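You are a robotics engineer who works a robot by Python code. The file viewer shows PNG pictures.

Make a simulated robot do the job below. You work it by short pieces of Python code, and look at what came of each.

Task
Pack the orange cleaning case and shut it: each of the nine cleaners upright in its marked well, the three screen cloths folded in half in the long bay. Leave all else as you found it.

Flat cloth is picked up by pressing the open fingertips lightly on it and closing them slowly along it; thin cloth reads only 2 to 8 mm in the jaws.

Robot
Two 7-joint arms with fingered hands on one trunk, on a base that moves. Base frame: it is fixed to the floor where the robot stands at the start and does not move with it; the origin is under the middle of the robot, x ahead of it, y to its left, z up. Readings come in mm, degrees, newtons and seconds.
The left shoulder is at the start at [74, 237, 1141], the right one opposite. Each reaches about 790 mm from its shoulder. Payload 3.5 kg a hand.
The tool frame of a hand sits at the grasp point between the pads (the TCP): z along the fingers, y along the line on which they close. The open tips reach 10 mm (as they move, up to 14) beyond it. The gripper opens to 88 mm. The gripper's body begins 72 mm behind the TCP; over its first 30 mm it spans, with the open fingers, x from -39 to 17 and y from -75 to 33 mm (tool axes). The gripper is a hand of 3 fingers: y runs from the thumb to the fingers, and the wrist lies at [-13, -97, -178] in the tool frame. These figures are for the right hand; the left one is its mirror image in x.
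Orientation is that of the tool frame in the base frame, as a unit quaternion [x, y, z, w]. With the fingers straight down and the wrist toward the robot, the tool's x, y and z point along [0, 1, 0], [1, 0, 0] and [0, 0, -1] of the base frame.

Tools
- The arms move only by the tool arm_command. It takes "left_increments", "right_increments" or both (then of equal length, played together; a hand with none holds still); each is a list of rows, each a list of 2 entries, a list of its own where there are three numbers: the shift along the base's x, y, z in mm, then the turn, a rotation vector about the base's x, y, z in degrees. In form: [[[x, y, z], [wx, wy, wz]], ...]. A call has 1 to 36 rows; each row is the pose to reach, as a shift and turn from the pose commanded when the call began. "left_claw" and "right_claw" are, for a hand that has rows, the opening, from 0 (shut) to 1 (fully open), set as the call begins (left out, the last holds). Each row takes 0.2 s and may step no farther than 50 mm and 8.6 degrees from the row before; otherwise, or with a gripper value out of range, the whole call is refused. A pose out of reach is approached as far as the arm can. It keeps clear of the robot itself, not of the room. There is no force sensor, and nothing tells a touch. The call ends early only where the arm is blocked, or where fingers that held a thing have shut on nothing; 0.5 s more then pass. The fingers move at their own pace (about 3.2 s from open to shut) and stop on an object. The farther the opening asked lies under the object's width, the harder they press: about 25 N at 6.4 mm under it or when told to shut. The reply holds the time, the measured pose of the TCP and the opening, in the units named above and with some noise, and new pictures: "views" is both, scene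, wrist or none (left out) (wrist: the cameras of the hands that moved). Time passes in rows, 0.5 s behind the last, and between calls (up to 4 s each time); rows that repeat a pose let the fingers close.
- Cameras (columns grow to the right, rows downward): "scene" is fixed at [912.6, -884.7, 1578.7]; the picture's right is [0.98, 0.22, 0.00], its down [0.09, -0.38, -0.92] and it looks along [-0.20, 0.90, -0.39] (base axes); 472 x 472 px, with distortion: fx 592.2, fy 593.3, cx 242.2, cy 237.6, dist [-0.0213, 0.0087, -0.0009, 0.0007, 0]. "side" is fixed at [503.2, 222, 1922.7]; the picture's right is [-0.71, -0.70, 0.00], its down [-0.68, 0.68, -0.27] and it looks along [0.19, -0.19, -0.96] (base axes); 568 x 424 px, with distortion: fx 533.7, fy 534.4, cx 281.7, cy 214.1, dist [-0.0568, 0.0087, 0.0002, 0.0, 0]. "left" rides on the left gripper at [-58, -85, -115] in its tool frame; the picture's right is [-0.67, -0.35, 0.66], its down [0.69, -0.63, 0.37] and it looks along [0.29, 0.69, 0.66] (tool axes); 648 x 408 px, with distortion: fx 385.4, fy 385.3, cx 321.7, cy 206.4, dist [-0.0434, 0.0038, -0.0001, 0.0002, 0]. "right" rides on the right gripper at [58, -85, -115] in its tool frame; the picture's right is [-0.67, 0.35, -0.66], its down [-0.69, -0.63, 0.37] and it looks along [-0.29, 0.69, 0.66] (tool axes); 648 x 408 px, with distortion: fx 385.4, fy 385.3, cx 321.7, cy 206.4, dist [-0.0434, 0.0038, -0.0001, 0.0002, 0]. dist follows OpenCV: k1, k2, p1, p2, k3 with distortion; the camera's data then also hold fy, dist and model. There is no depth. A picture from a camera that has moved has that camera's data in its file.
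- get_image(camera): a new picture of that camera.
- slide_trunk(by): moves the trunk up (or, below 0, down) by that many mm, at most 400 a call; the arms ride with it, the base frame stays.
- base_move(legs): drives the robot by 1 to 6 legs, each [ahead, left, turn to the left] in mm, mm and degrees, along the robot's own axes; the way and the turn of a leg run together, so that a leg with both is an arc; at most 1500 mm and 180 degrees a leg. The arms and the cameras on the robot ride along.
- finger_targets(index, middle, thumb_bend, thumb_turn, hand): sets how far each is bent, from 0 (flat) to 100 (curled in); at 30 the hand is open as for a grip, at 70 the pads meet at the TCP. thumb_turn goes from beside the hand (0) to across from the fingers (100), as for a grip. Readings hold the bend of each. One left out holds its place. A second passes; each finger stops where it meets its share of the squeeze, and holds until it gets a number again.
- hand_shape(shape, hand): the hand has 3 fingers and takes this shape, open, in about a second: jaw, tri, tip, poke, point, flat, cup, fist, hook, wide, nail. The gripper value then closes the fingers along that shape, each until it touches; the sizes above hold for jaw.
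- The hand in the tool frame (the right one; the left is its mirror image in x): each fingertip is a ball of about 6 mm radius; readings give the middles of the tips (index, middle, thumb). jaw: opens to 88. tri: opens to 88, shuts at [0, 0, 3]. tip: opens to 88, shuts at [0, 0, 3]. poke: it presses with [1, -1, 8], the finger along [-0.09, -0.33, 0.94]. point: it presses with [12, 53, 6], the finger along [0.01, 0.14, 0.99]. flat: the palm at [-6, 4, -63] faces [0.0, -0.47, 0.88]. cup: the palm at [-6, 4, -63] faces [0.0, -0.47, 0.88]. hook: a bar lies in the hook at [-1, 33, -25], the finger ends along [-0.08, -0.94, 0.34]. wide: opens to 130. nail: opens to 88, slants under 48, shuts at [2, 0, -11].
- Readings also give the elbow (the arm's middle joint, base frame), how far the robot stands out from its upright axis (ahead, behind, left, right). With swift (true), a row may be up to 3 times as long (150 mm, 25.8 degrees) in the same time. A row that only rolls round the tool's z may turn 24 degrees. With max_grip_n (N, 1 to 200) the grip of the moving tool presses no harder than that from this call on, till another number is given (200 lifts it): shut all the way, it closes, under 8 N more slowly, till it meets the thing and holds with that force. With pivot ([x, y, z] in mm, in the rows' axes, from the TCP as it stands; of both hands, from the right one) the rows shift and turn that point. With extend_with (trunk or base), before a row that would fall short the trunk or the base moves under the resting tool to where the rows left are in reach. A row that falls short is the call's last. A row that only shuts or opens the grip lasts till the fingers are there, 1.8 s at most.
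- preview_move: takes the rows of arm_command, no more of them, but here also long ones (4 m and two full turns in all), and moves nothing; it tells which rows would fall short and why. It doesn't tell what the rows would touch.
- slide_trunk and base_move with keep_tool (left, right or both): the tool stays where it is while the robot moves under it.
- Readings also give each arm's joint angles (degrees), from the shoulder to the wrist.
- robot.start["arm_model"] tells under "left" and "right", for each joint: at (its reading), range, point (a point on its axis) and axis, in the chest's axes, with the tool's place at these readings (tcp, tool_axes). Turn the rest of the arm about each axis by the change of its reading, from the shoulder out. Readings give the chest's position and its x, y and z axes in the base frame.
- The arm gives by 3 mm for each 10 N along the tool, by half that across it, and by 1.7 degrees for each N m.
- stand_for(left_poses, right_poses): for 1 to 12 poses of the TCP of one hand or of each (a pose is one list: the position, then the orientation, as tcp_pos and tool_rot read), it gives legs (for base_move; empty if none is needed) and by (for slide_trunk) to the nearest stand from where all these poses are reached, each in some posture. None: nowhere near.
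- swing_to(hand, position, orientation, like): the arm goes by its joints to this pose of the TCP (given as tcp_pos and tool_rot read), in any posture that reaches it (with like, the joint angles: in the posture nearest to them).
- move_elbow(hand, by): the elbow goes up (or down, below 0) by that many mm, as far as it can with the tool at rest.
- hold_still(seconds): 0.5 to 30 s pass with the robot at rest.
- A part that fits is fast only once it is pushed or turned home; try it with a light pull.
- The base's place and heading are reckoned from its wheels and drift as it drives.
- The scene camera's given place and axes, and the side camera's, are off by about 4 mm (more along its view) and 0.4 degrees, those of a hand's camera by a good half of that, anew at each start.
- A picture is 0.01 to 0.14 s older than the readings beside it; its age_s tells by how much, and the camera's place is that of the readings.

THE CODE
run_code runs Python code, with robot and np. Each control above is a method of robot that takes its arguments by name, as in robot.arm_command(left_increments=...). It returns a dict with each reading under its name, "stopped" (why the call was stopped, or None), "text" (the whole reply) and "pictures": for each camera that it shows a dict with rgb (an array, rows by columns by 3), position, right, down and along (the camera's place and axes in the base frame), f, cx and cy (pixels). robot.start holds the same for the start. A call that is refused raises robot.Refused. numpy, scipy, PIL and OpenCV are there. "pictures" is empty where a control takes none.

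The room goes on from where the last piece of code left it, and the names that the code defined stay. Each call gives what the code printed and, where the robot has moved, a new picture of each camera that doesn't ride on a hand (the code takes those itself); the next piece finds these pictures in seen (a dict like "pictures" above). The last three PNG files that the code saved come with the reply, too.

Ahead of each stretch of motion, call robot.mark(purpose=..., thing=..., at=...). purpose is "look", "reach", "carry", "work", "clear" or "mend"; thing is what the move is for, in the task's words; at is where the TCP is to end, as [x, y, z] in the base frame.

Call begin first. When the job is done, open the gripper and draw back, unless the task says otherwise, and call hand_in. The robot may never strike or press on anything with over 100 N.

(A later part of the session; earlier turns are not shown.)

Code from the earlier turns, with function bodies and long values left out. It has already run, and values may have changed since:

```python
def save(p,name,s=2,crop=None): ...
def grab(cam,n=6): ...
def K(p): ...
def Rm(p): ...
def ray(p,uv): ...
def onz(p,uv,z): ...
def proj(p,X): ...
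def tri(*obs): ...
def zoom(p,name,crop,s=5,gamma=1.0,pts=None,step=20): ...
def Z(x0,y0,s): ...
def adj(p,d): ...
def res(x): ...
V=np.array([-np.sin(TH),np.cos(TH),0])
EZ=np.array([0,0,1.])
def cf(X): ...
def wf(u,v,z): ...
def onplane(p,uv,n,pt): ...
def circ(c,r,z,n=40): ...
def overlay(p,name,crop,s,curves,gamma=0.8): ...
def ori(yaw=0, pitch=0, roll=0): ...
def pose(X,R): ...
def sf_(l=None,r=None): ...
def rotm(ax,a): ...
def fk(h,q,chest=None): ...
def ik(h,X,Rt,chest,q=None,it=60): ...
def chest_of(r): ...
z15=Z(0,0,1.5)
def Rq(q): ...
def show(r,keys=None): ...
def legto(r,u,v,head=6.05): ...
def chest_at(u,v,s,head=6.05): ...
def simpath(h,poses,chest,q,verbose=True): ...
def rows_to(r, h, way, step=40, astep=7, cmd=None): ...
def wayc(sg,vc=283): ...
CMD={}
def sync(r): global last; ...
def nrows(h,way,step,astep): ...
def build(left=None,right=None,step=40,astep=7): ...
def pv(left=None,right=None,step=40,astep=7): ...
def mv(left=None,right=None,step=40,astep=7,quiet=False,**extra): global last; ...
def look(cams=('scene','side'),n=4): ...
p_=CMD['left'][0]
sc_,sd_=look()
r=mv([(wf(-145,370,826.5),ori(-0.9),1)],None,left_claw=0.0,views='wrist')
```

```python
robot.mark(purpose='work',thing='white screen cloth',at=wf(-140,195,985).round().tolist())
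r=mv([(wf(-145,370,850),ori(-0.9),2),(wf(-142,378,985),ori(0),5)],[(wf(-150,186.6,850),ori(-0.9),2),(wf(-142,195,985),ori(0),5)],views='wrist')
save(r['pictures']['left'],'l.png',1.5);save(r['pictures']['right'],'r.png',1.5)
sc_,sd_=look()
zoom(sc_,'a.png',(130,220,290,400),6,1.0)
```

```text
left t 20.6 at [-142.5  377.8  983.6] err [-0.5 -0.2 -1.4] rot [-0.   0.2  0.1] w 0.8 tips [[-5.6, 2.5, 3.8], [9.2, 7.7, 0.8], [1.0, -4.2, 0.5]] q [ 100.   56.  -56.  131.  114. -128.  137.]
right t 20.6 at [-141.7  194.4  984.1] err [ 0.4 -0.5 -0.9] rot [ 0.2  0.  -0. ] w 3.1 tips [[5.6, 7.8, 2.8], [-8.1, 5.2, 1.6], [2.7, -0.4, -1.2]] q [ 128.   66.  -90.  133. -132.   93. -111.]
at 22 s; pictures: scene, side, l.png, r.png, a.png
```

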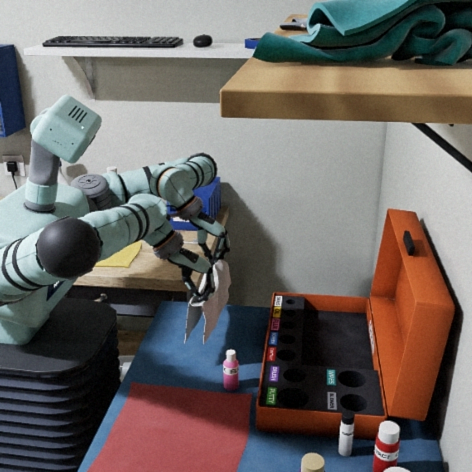

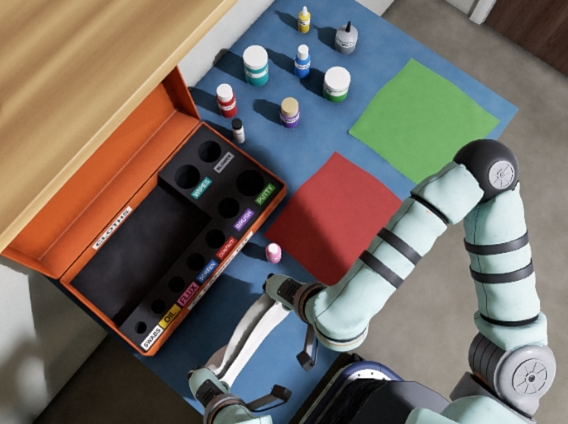

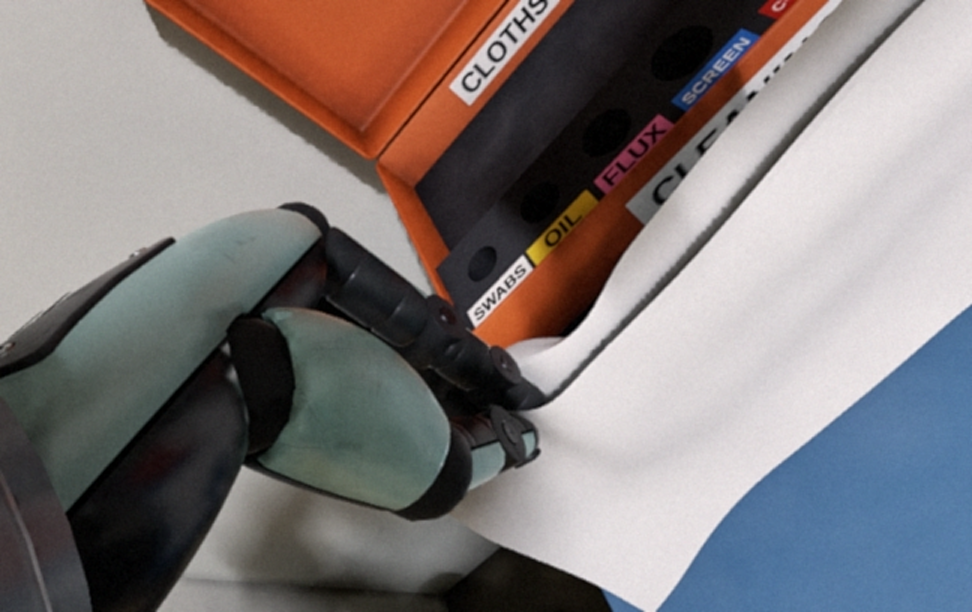

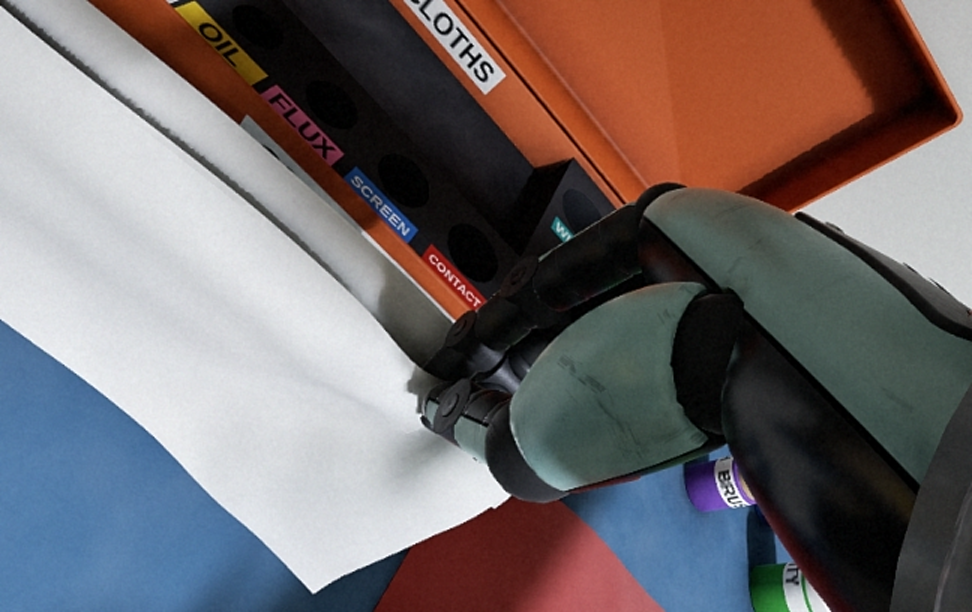

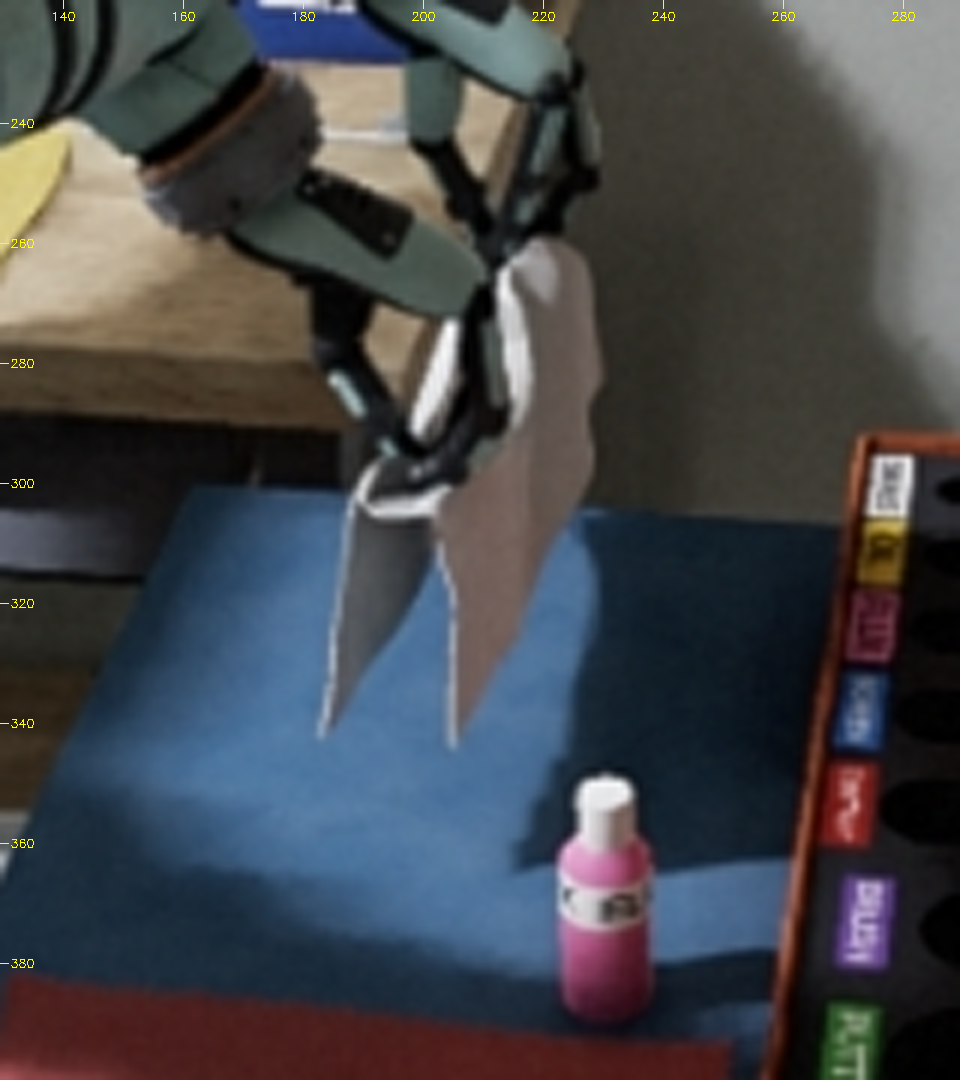

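```python
zz=Z(130,220,6)
print(tri((sc_,zz(322,738)),(r['pictures']['right'],z15(312,593))), cf(tri((sc_,zz(322,738)),(r['pictures']['right'],z15(312,593)))[0]))
for uv in [zz(322,738),zz(454,748),zz(358,497),zz(436,515)]: print(cf(onplane(sc_,uv,V,wf(0,166,0))))
Lp=r['pictures']['left']
print('left bottom near corner', [cf(onz(Lp,z15(652,612),z)) for z in (870,880,890)])
def both(way,vl,vr):
    return [(wf(w[0],vl,w[1]),ori(0,w[2]),*w[3:]) for w in way],[(wf(w[0],vr,w[1]),ori(0,w[2]),*w[3:]) for w in way]
way=[(-20,1005,8),(150,1005,22),(195,985,27),(232,948,30),(225,930,30),(190,900,30),(150,878,30),(115,866,30)]
pv(*both(way,381,198))
chs=chest_of(last)
for h,w in zip(('left','right'),both(way,381,198)): simpath(h,[x[:2] for x in w],chs,last[h+'_joint angles'])
```

```text
(array([557.3, 115.5, 888.9]), [0.1, 0.1]) [-171.   167.5  888.9]
[-170.5  166.   889.9]
[-123.8  166.   889.5]
[-154.1  166.   987.1]
[-127.5  166.   981.9]
left bottom near corner [array([-172.1,  417.8,  870. ]), array([-174.6,  413.5,  880. ]), array([-177. ,  409.2,  890. ])]
right hand would fall short: row 19 (row 19: joint 3, 5 at its end (1 is at the shoulder); short by 20.0 mm and 0.0 degrees; another posture of the arm reaches the last pose; with extend_with the robot looks for a place from which the rows are in reach)
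left [ -20.  381. 1005.] err 0.0 [  90.   48.  -46.  109.   91. -123.  110.] elbow [-213.  650. 1060.]
left [ 150.  381. 1005.] err 0.0 [ 91.  35. -45.  73.  54. -85.  76.] elbow [-195.  589. 1039.]
left [195. 381. 985.] err 0.0 [ 92.  31. -48.  61.  44. -70.  71.] elbow [-192.  568. 1035.]
left [232. 381. 948.] err 0.1 [ 93.  25. -52.  45.  35. -53.  67.] elbow [-190.  536. 1029.]
left [225. 381. 930.] err 0.1 [ 90.  26. -52.  49.  33. -54.  70.] elbow [-192.  544. 1016.]
left [190. 381. 900.] err 0.0 [ 82.  30. -52.  64.  29. -62.  79.] elbow [-203.  577.  985.]
left [150. 381. 878.] err 0.0 [ 76.  33. -51.  78.  27. -70.  85.] elbow [-218.  603.  958.]
left [115. 381. 866.] err 0.0 [ 71.  35. -50.  88.  26. -77.  89.] elbow [-231.  621.  940.]
right [ -20.  198. 1005.] err 0.0 [ 124.   60.  -92.  111. -136.   84. -120.] elbow [-253.  -76. 1206.]
right [ 150.  198. 1005.] err 0.0 [ 115.   46.  -91.   74. -144.   63. -124.] elbow [-208.  -18. 1154.]
right [195. 198. 985.] err 0.0 [ 110.   39.  -90.   62. -148.   54. -121.] elbow [-196.    7. 1124.]
right [232. 198. 948.] err 0.1 [ 105.   31.  -88.   46. -150.   44. -120.] elbow [-188.   42. 1085.]
right [225. 198. 930.] err 0.2 [ 104.   32.  -89.   49. -155.   45. -115.] elbow [-188.   34. 1079.]
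right [190. 198. 900.] err 2.2 [ 106.   37. -101.   65. -162.   50.  -98.] elbow [-192.   10. 1095.]
right [150. 198. 878.] err 10.2 [ 121.   34. -129.   78. -162.   49.  -67.] elbow [-199.   36. 1155.]
right [115. 198. 866.] err 20.4 [ 130.   26. -145.   88. -162.   50.  -45.] elbow [-211.   83. 1192.]
at 22 s; pictures: scene, side
```

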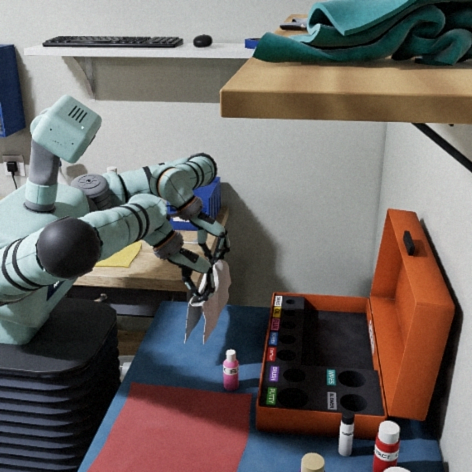

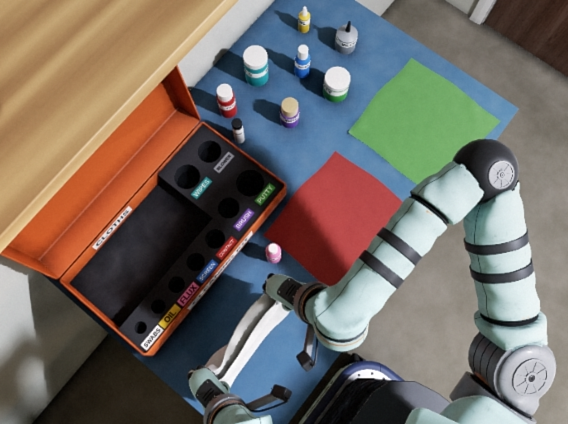

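```python
for pe in (25,22,18):
    way=[(-20,995,6),(140,995,20),(195,978,25),(228,942,27),(222,925,27),(195,897,pe+2),(165,876,pe+1),(135,860,pe)]
    print(pe);pv(*both(way,381,198))
for h,w in zip(('left','right'),both(way,381,198)): simpath(h,[x[:2] for x in w],chs,last[h+'_joint angles'])
```

```text
25
every row is in reach
22
every row is in reach
18
every row is in reach
left [-20. 381. 995.] err 0.0 [  90.   48.  -46.  108.   92. -122.  110.] elbow [-213.  649. 1055.]
left [140. 381. 995.] err 0.0 [ 90.  36. -45.  76.  56. -88.  77.] elbow [-196.  593. 1035.]
left [195. 381. 978.] err 0.0 [ 92.  30. -48.  59.  46. -70.  69.] elbow [-191.  564. 1036.]
left [228. 381. 942.] err 0.1 [ 93.  25. -51.  44.  39. -55.  65.] elbow [-189.  533. 1031.]
left [222. 381. 925.] err 0.1 [ 91.  26. -52.  47.  37. -56.  67.] elbow [-191.  540. 1019.]
left [195. 381. 897.] err 0.0 [ 88.  27. -50.  53.  44. -64.  68.] elbow [-194.  553. 1006.]
left [165. 381. 876.] err 0.0 [ 82.  30. -50.  65.  43. -71.  74.] elbow [-203.  578.  984.]
left [135. 381. 860.] err 0.0 [ 78.  33. -50.  75.  43. -76.  79.] elbow [-213.  597.  968.]
right [-20. 198. 995.] err 0.0 [ 123.   60.  -92.  110. -135.   83. -120.] elbow [-250.  -75. 1201.]
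right [140. 198. 995.] err 0.0 [ 115.   46.  -91.   76. -143.   64. -124.] elbow [-209.  -22. 1154.]
right [195. 198. 978.] err 0.0 [ 110.   38.  -90.   60. -145.   54. -124.] elbow [-195.   10. 1122.]
right [228. 198. 942.] err 0.1 [ 105.   30.  -88.   45. -145.   45. -124.] elbow [-188.   44. 1086.]
right [222. 198. 925.] err 0.1 [ 104.   31.  -89.   48. -149.   45. -120.] elbow [-188.   37. 1080.]
right [195. 198. 897.] err 0.0 [ 104.   34.  -90.   54. -144.   50. -124.] elbow [-189.   24. 1081.]
right [165. 198. 876.] err 0.0 [ 103.   38.  -92.   66. -151.   54. -116.] elbow [-193.   -0. 1082.]
right [135. 198. 860.] err 0.0 [ 102.   42.  -93.   76. -156.   59. -111.] elbow [-197.  -18. 1083.]
at 22 s; pictures: scene, side
```

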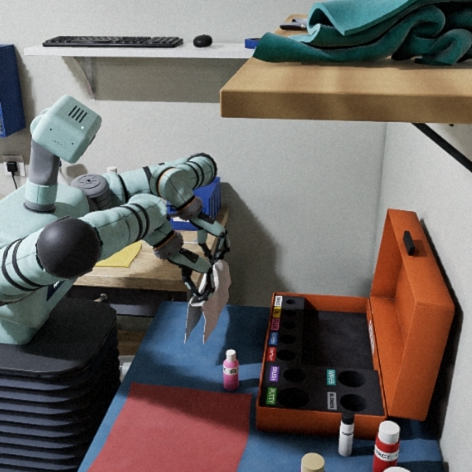

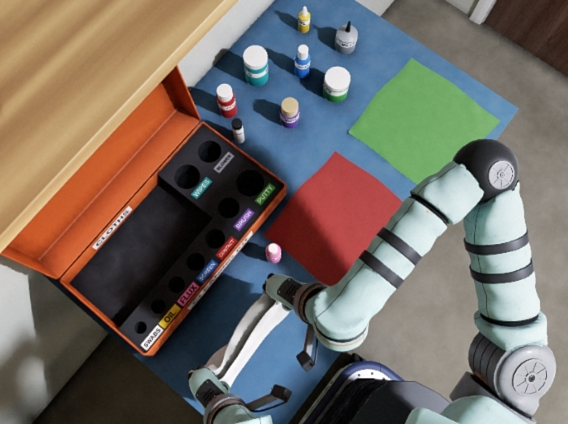

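```python
robot.mark(purpose='carry',thing='white screen cloth',at=wf(135,196,860).round().tolist())
way=[(-20,997,7),(120,997,20),(165,985,24,2),(183,960,25,2),(205,945,25,2),(222,940,25,2)]
r=mv(*both(way,379,196),step=35,views='wrist')
save(r['pictures']['left'],'l.png',1.5);save(r['pictures']['right'],'r.png',1.5)
sc_,sd_=look()
zoom(sc_,'a.png',(270,230,430,400),6,0.8)
```

```text
left t 26.2 at [222.1 379.  939.4] err [ 0.1  0.  -0.6] rot [-0.1  0.1  0.2] w 0.8 tips [[-5.6, 2.5, 3.8], [9.2, 7.7, 0.8], [1.0, -4.2, 0.5]] q [ 93.  26. -52.  47.  42. -59.  66.]
right t 26.2 at [222.1 195.7 938.7] err [ 0.1 -0.3 -1.3] rot [0.  0.2 0.2] w 3.1 tips [[5.6, 7.8, 2.8], [-8.1, 5.2, 1.6], [2.7, -0.4, -1.2]] q [ 106.   33.  -90.   49. -143.   47. -125.]
at 26 s; pictures: scene, side, l.png, r.png, a.png
```

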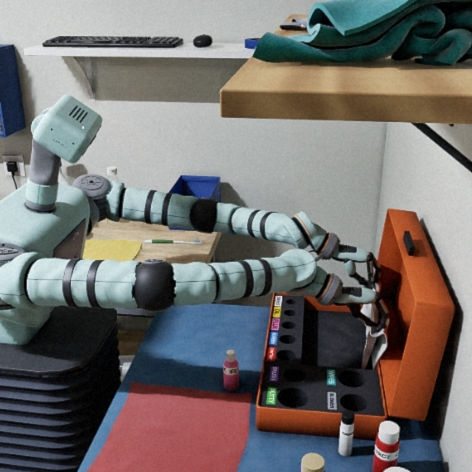

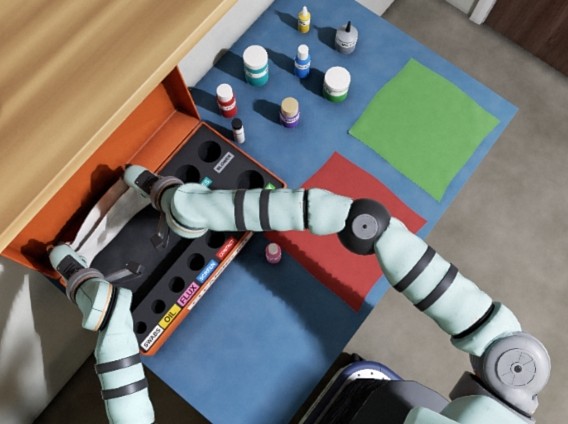

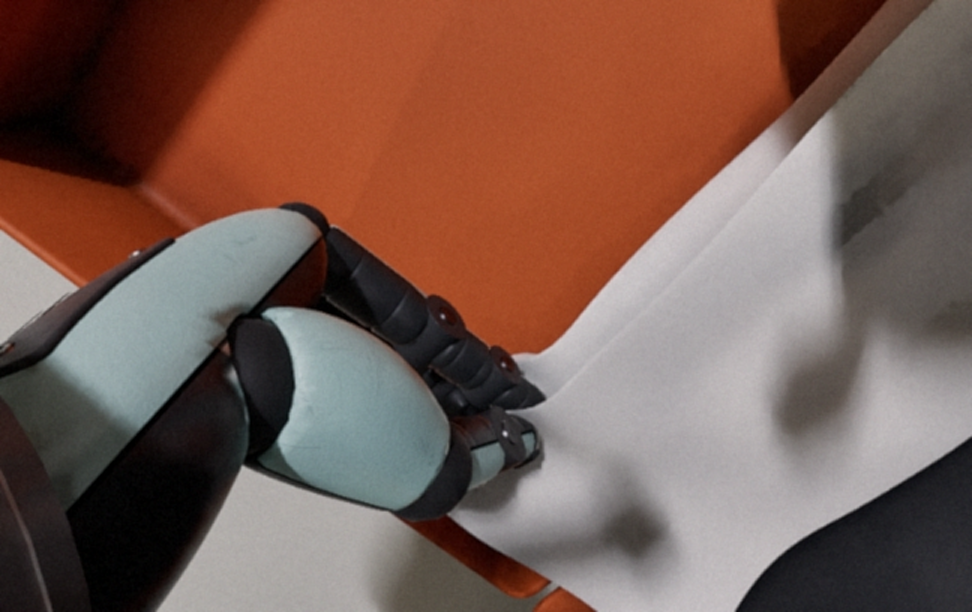

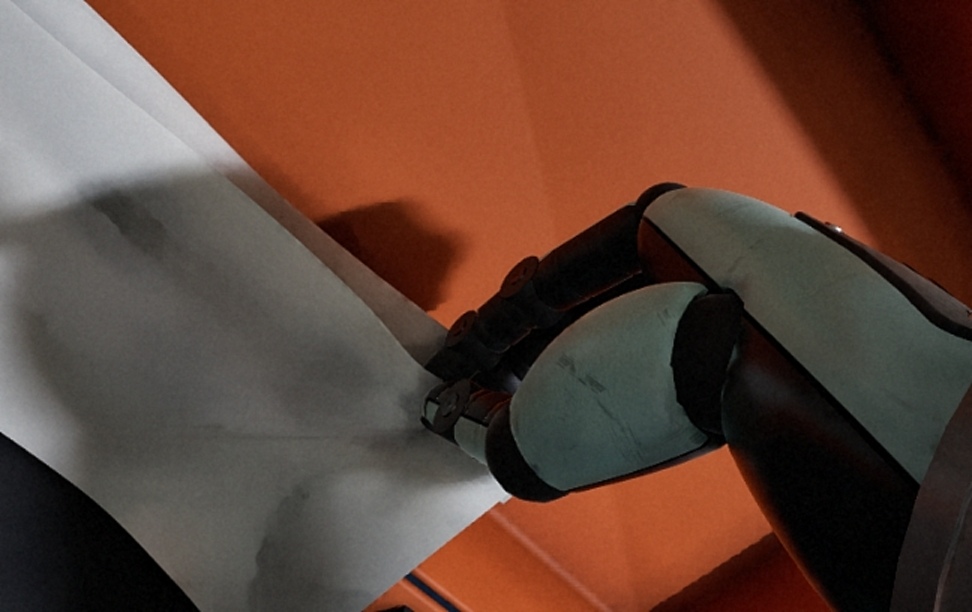

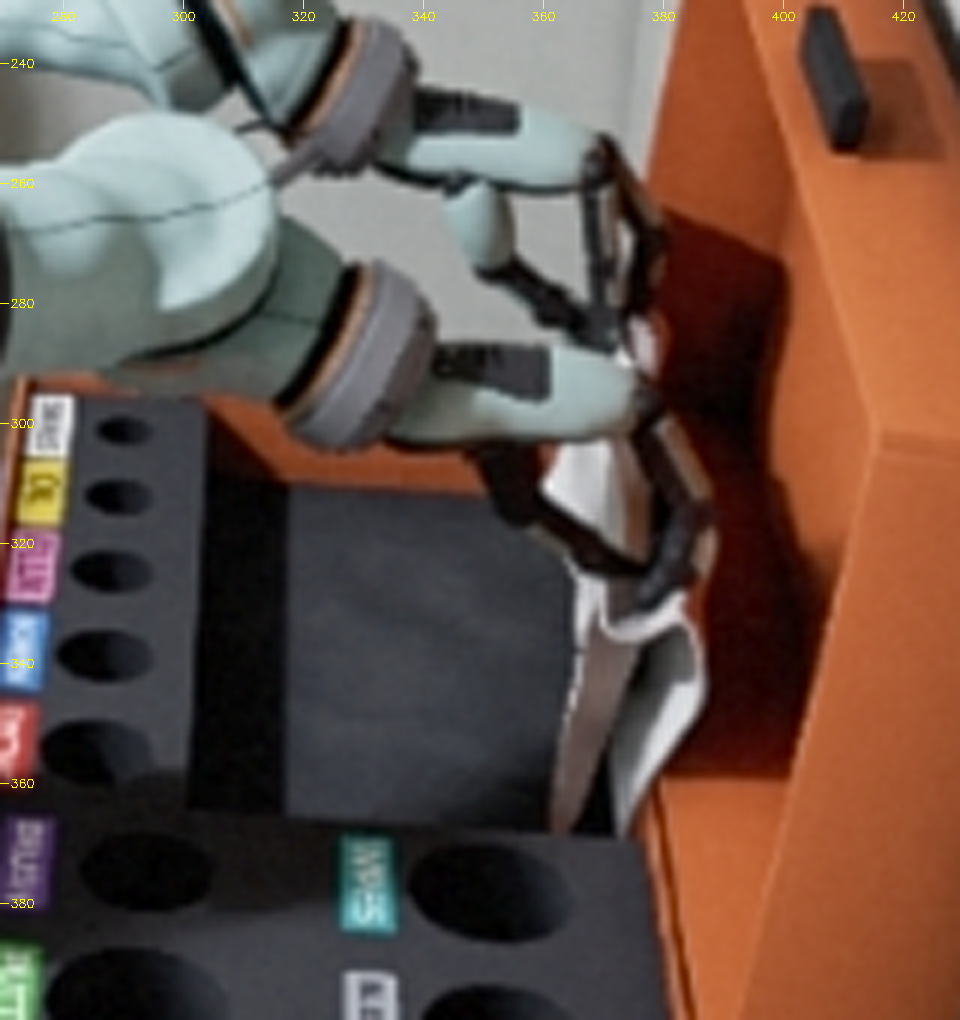

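```python
way=[(231,933,25,1),(224,923,25,1),(197,899,25,3),(165,877,25,3),(135,863,25,3)]
r=mv(*both(way,379,196),step=35,views='wrist')
save(r['pictures']['left'],'l.png',1.5);save(r['pictures']['right'],'r.png',1.5)
sc_,sd_=look()
zoom(sc_,'a.png',(270,250,410,390),7,0.8)
```

```text
left t 29.6 at [134.3 379.3 862.3] err [-0.7  0.2 -0.7] rot [-0.1  0.1  0.2] w 0.8 tips [[-5.6, 2.5, 3.8], [9.2, 7.7, 0.8], [1.0, -4.2, 0.5]] q [ 76.  35. -52.  81.  34. -75.  86.]
right t 29.6 at [135.  196.2 862.7] err [ 0.   0.2 -0.3] rot [0.  0.2 0.2] w 3.1 tips [[5.6, 7.8, 2.8], [-8.1, 5.2, 1.6], [2.7, -0.4, -1.2]] q [ 111.   42. -110.   82. -164.   56.  -89.]
at 30 s; pictures: scene, side, l.png, r.png, a.png
```

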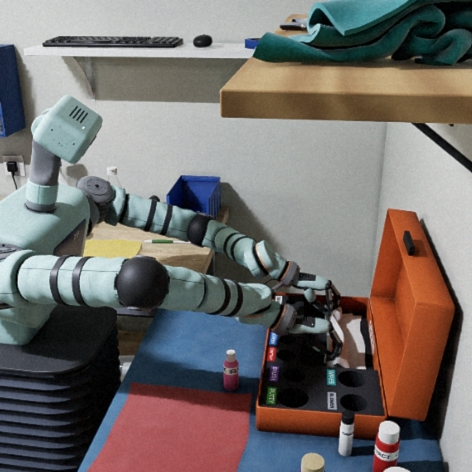

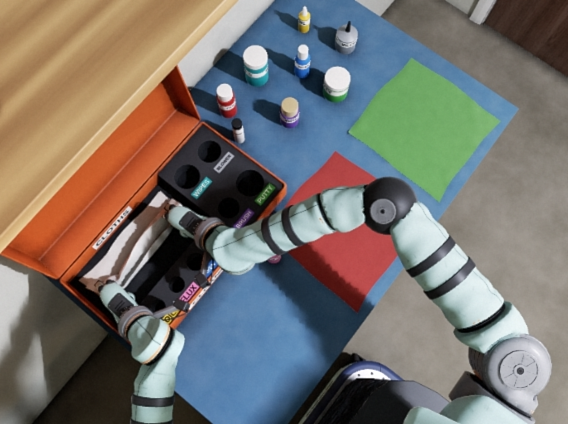

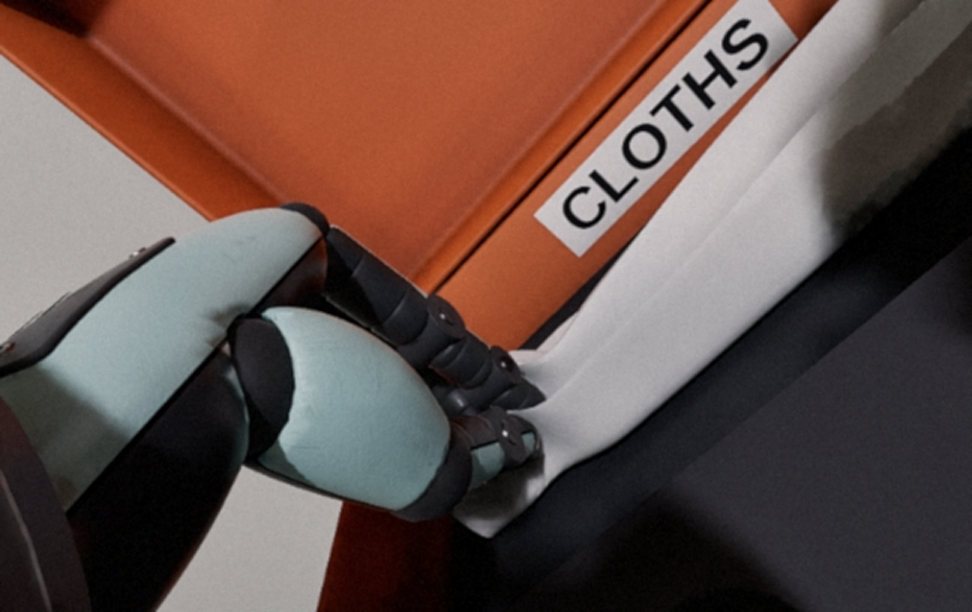

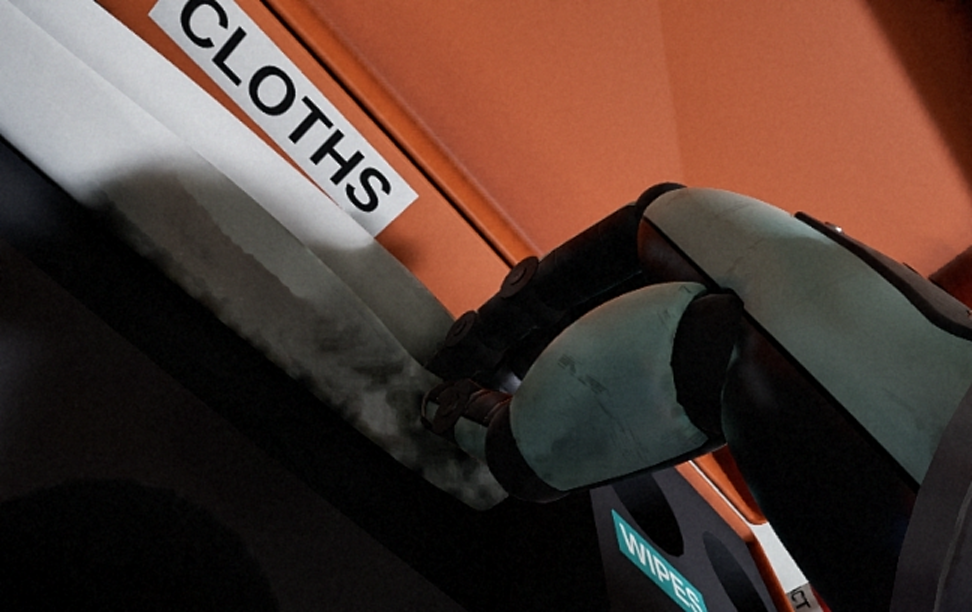

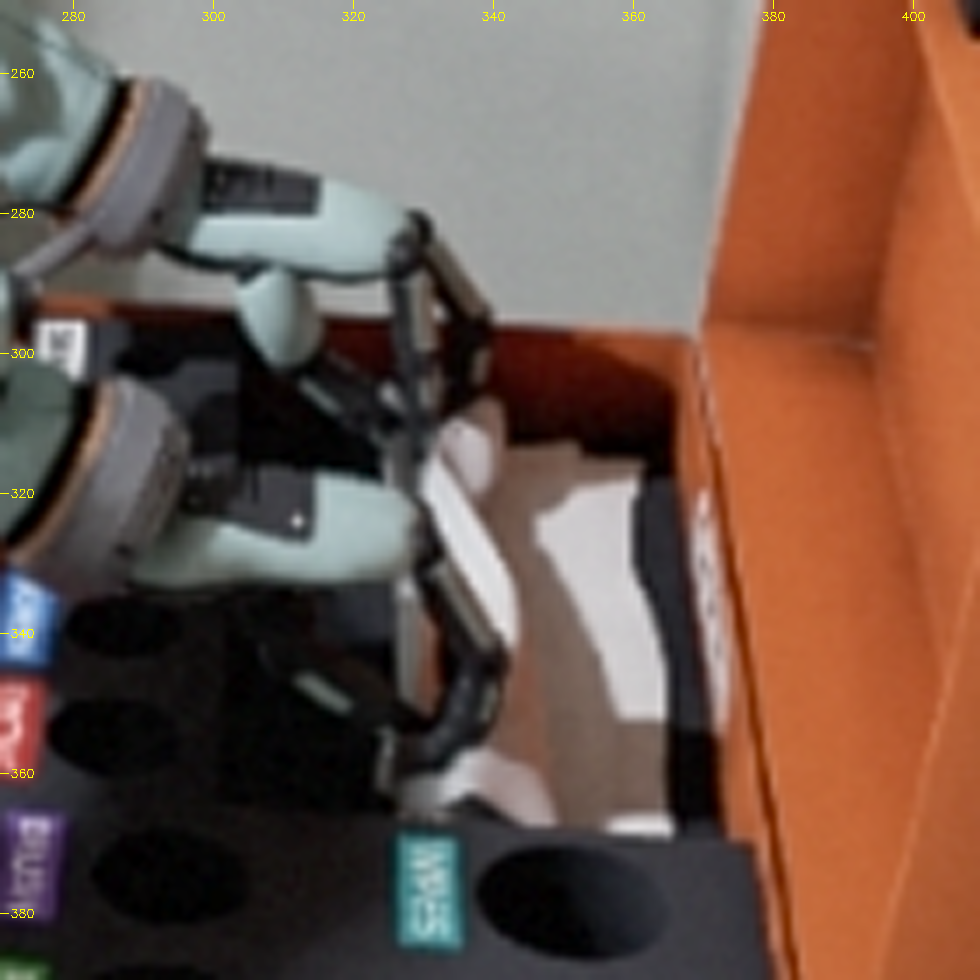

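```python
way=[(112,866,21,3)]
pv(*both(way,379,196))
r=mv(*both(way,379,196))
sc_,sd_=look()
zoom(sc_,'a.png',(270,250,410,390),7,0.8)
```

```text
every row is in reach
left t 30.9 at [111.6 378.9 865. ] err [-0.4 -0.2 -1. ] rot [-0.1 -0.1  0.1] w 0.8 tips [[-5.6, 2.5, 3.8], [9.2, 7.7, 0.8], [1.0, -4.2, 0.5]] q [ 75.  36. -51.  86.  41. -82.  87.]
right t 30.9 at [111.8 196.  865.8] err [-0.2 -0.  -0.2] rot [ 0.  -0.2  0.2] w 3.1 tips [[5.6, 7.8, 2.8], [-8.1, 5.2, 1.6], [2.7, -0.4, -1.2]] q [ 113.   44. -110.   87. -159.   57.  -91.]
at 31 s; pictures: scene, side, a.png
```

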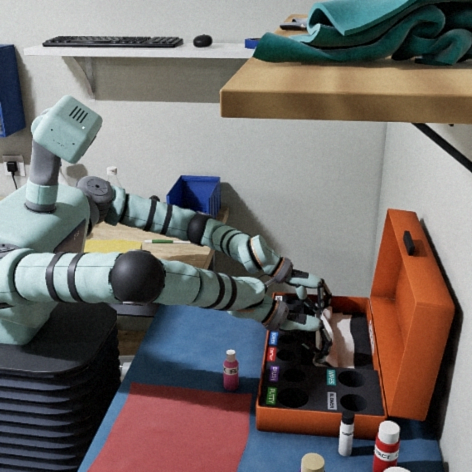

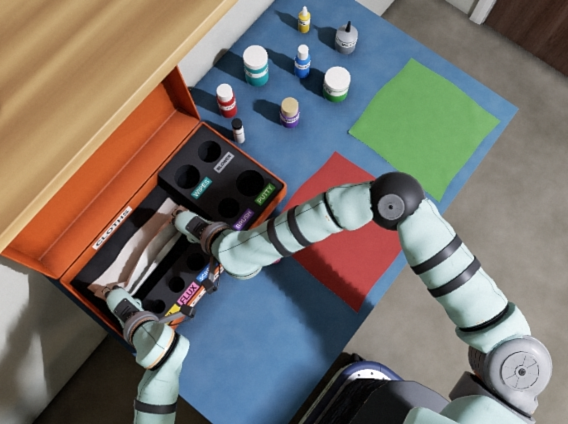

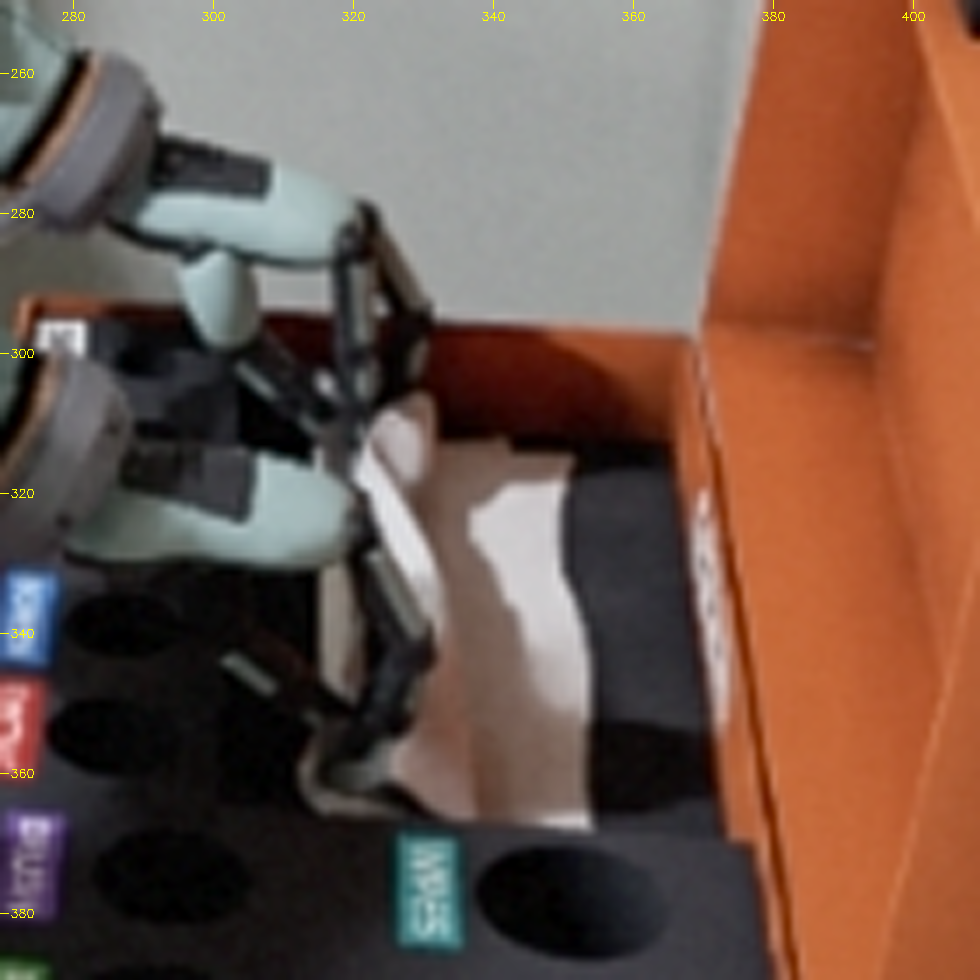

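```python
robot.mark(purpose='clear',thing='white screen cloth',at=wf(20,196,1000).round().tolist())
r=mv(*both([(117,871,21,3),(120,900,20,3)],379,196),left_claw=0.33,right_claw=0.33)
r=mv(*both([(100,960,15,2),(-20,1000,5)],379,196),left_claw=0.85,right_claw=0.85,views='wrist')
save(r['pictures']['left'],'l.png',1.5)
sc_,sd_=look()
zoom(sc_,'a.png',(270,270,410,390),7,0.8);zoom(sd_,'b.png',(50,160,240,350),5,0.8)
```

```text
left t 32.5 at [119.5 379.  899.3] err [-0.5 -0.  -0.7] rot [-0.1 -0.1  0.1] w 30.4 tips [[-4.7, 20.0, 2.9], [8.9, 21.2, 2.9], [0.0, -20.9, 1.5]] q [ 80.  36. -50.  84.  47. -84.  85.]
right t 32.5 at [120.1 195.4 900.2] err [ 0.1 -0.6  0.2] rot [-0.   0.   0.2] w 30.0 tips [[4.9, 20.6, 3.8], [-9.0, 19.7, 2.3], [-1.1, -21.6, 2.2]] q [ 117.   45. -110.   85. -151.   55.  -98.]
left t 34.2 at [-19.3 378.9 998.8] err [ 0.7  0.  -1.2] rot [ 0.2 -0.3 -0.1] w 74.1 tips [[-5.2, 44.3, 2.6], [8.9, 43.4, 2.7], [-0.5, -44.3, 2.6]] q [  90.   46.  -45.  108.   95. -126.  111.]
right t 34.2 at [-19.7 195.4 999.5] err [ 0.3 -0.6 -0.5] rot [ 0.1 -0.1  0.3] w 74.9 tips [[4.9, 43.6, 1.7], [-8.9, 42.3, 3.8], [0.1, -43.5, 2.9]] q [ 137.   59. -108.  110. -124.   71. -114.]
at 34 s; pictures: scene, side, l.png, a.png, b.png
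```

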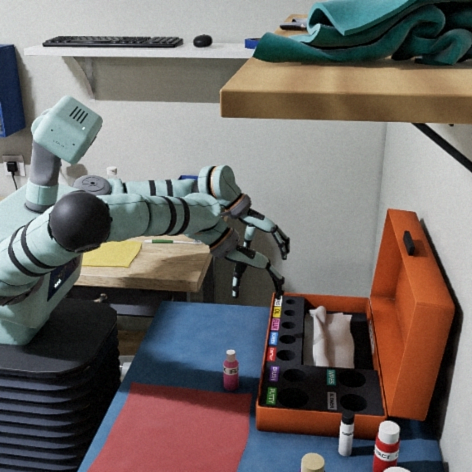

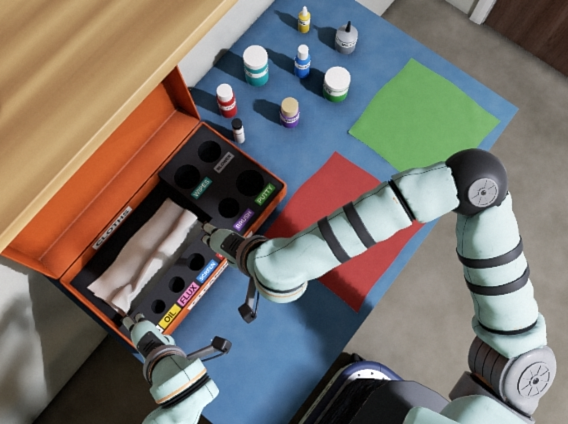

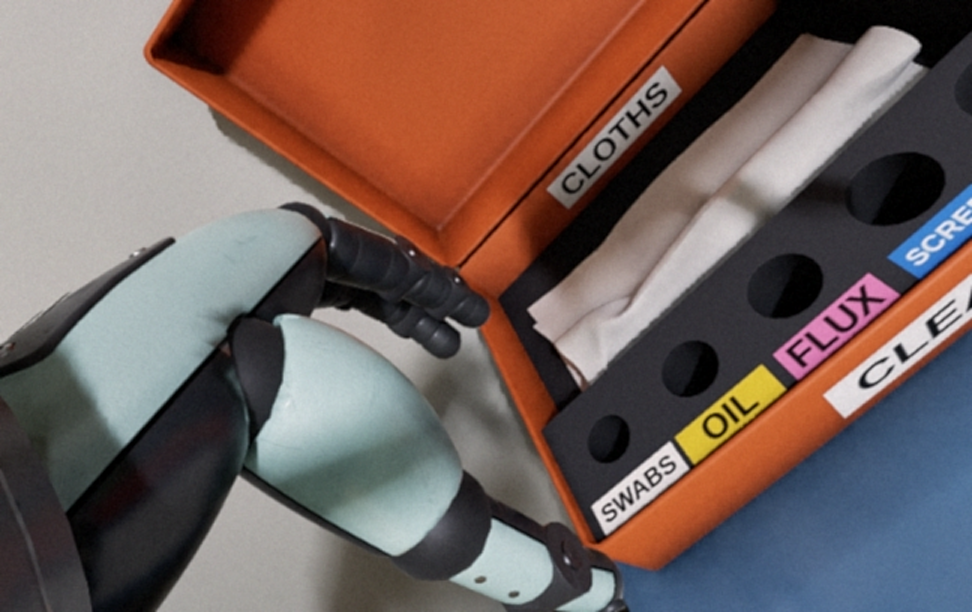

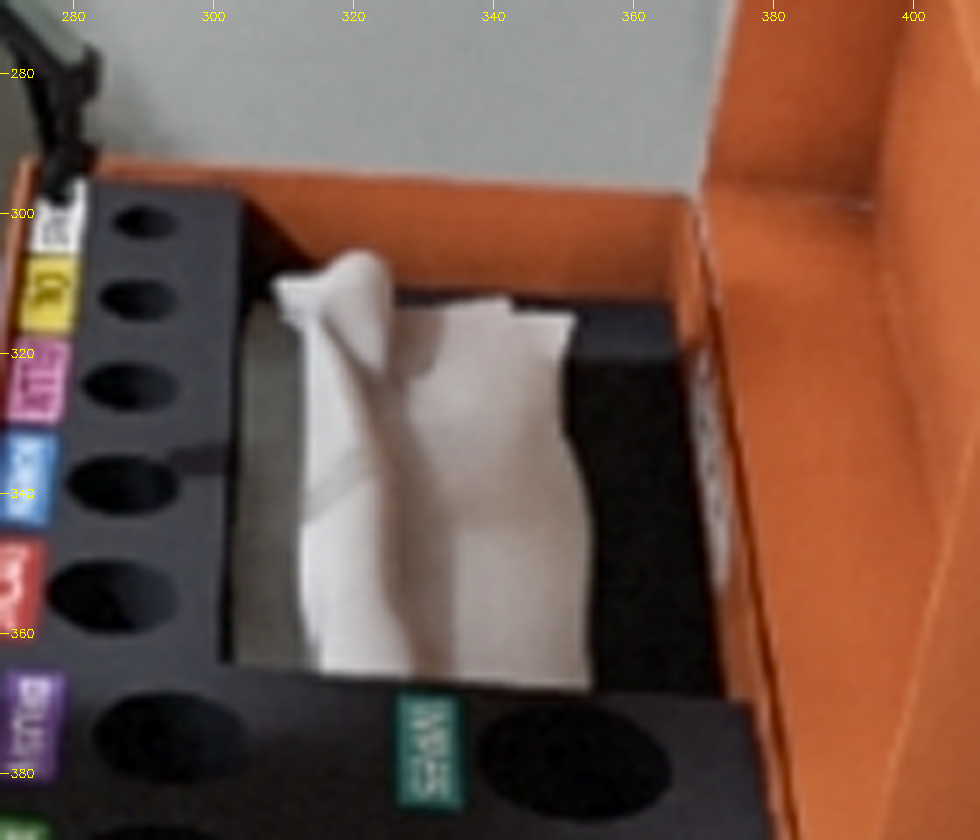

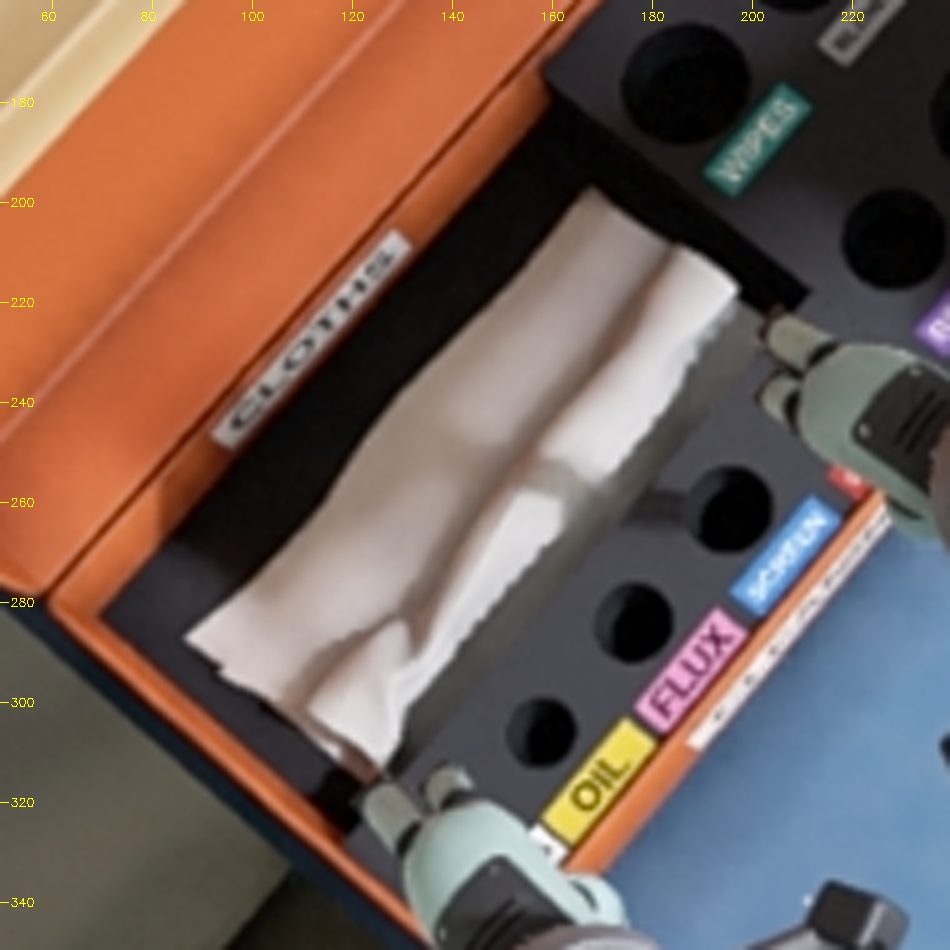

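```python
L2,R2=look(('left','right'),6)
zoom(L2,'a.png',(320,0,648,300),3.5,0.6);zoom(R2,'b.png',(100,0,460,300),3.5,0.6)
```

```text
at 34 s; pictures: a.png, b.png
```

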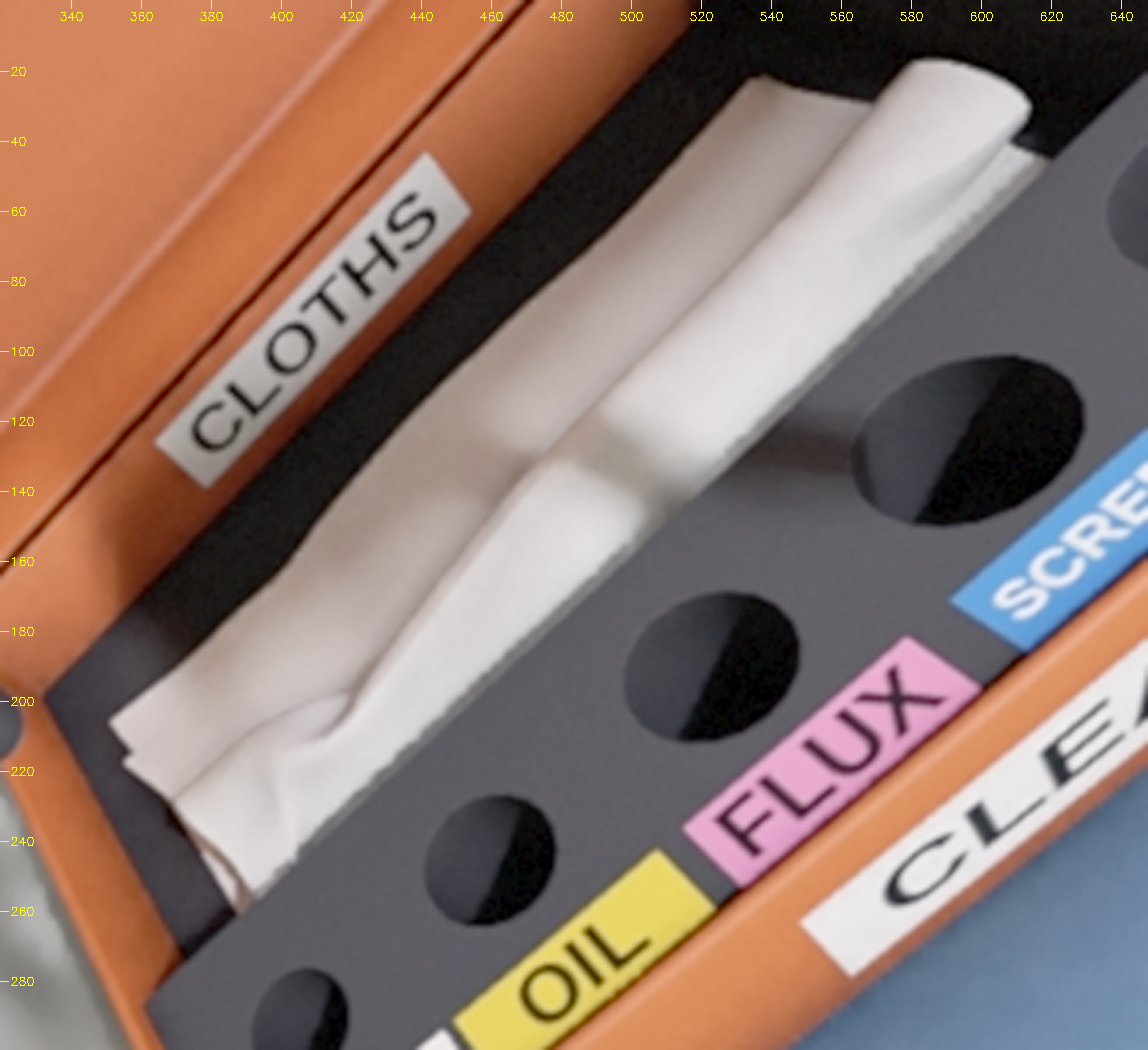

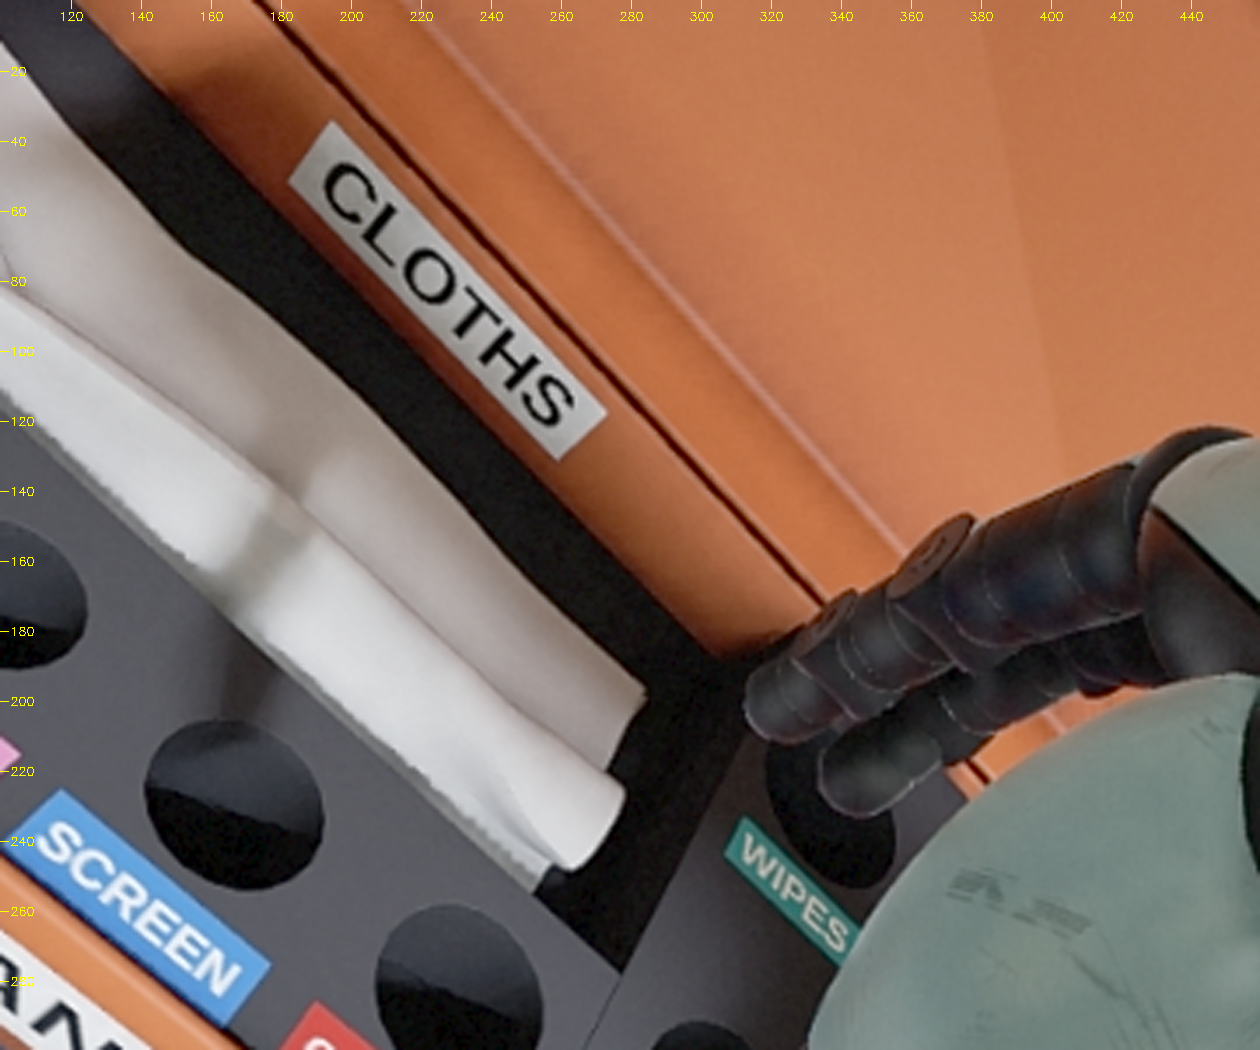

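```python
zs=Z(50,160,5)
print('edge',[tuple(cf(onz(sd_,zs(*p),836))[:2]) for p in [(595,187),(545,240),(500,290),(390,400),(325,495),(240,595),(185,638),(220,675)]])
print('hump foot',[tuple(cf(onz(sd_,zs(*p),838))[:2]) for p in [(675,245),(600,360),(520,460),(440,580),(350,640),(300,690)]])
zl=Z(320,0,3.5);zr=Z(100,0,3.5);zs7=Z(270,270,7)
print('top corner L',cf(tri((L2,zl(110,722)),(sd_,zs(185,638)),(sc_,zs7(575,317)))[0]),'bottom corner L',cf(tri((L2,zl(123,762)),(sd_,zs(220,675)),(sc_,zs7(510,298)))[0]))
print('top corner R',cf(tri((L2,zl(762,75)),(sd_,zs(595,187)),(R2,zr(647,692)))[0]))
print('hump R', cf(tri((L2,zl(1032,108)),(sd_,zs(738,290)),(R2,zr(575,870)))[0]),cf(tri((L2,zl(915,60)),(R2,zr(625,793)))[0]))
```

```text
edge [(np.float64(188.2), np.float64(166.5)), (np.float64(189.3), np.float64(197.4)), (np.float64(189.5), np.float64(225.6)), (np.float64(193.8), np.float64(289.9)), (np.float64(187.6), np.float64(336.5)), (np.float64(186.7), np.float64(389.2)), (np.float64(192.3), np.float64(416.4)), (np.float64(170.5), np.float64(418.3))]
hump foot [(np.float64(143.7), np.float64(164.7)), (np.float64(135.3), np.float64(222.0)), (np.float64(133.1), np.float64(274.7)), (np.float64(125.4), np.float64(332.6)), (np.float64(137.7), np.float64(374.0)), (np.float64(139.8), np.float64(401.8))]
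top corner L [193.8 418.  833.5] bottom corner L [170.5 419.  838.9]
top corner R [189.3 168.9 835.5]
hump R [107.2 164.7 847.9] [134.7 166.2 854.1]
at 34 s; pictures: none, as the robot has not moved
```

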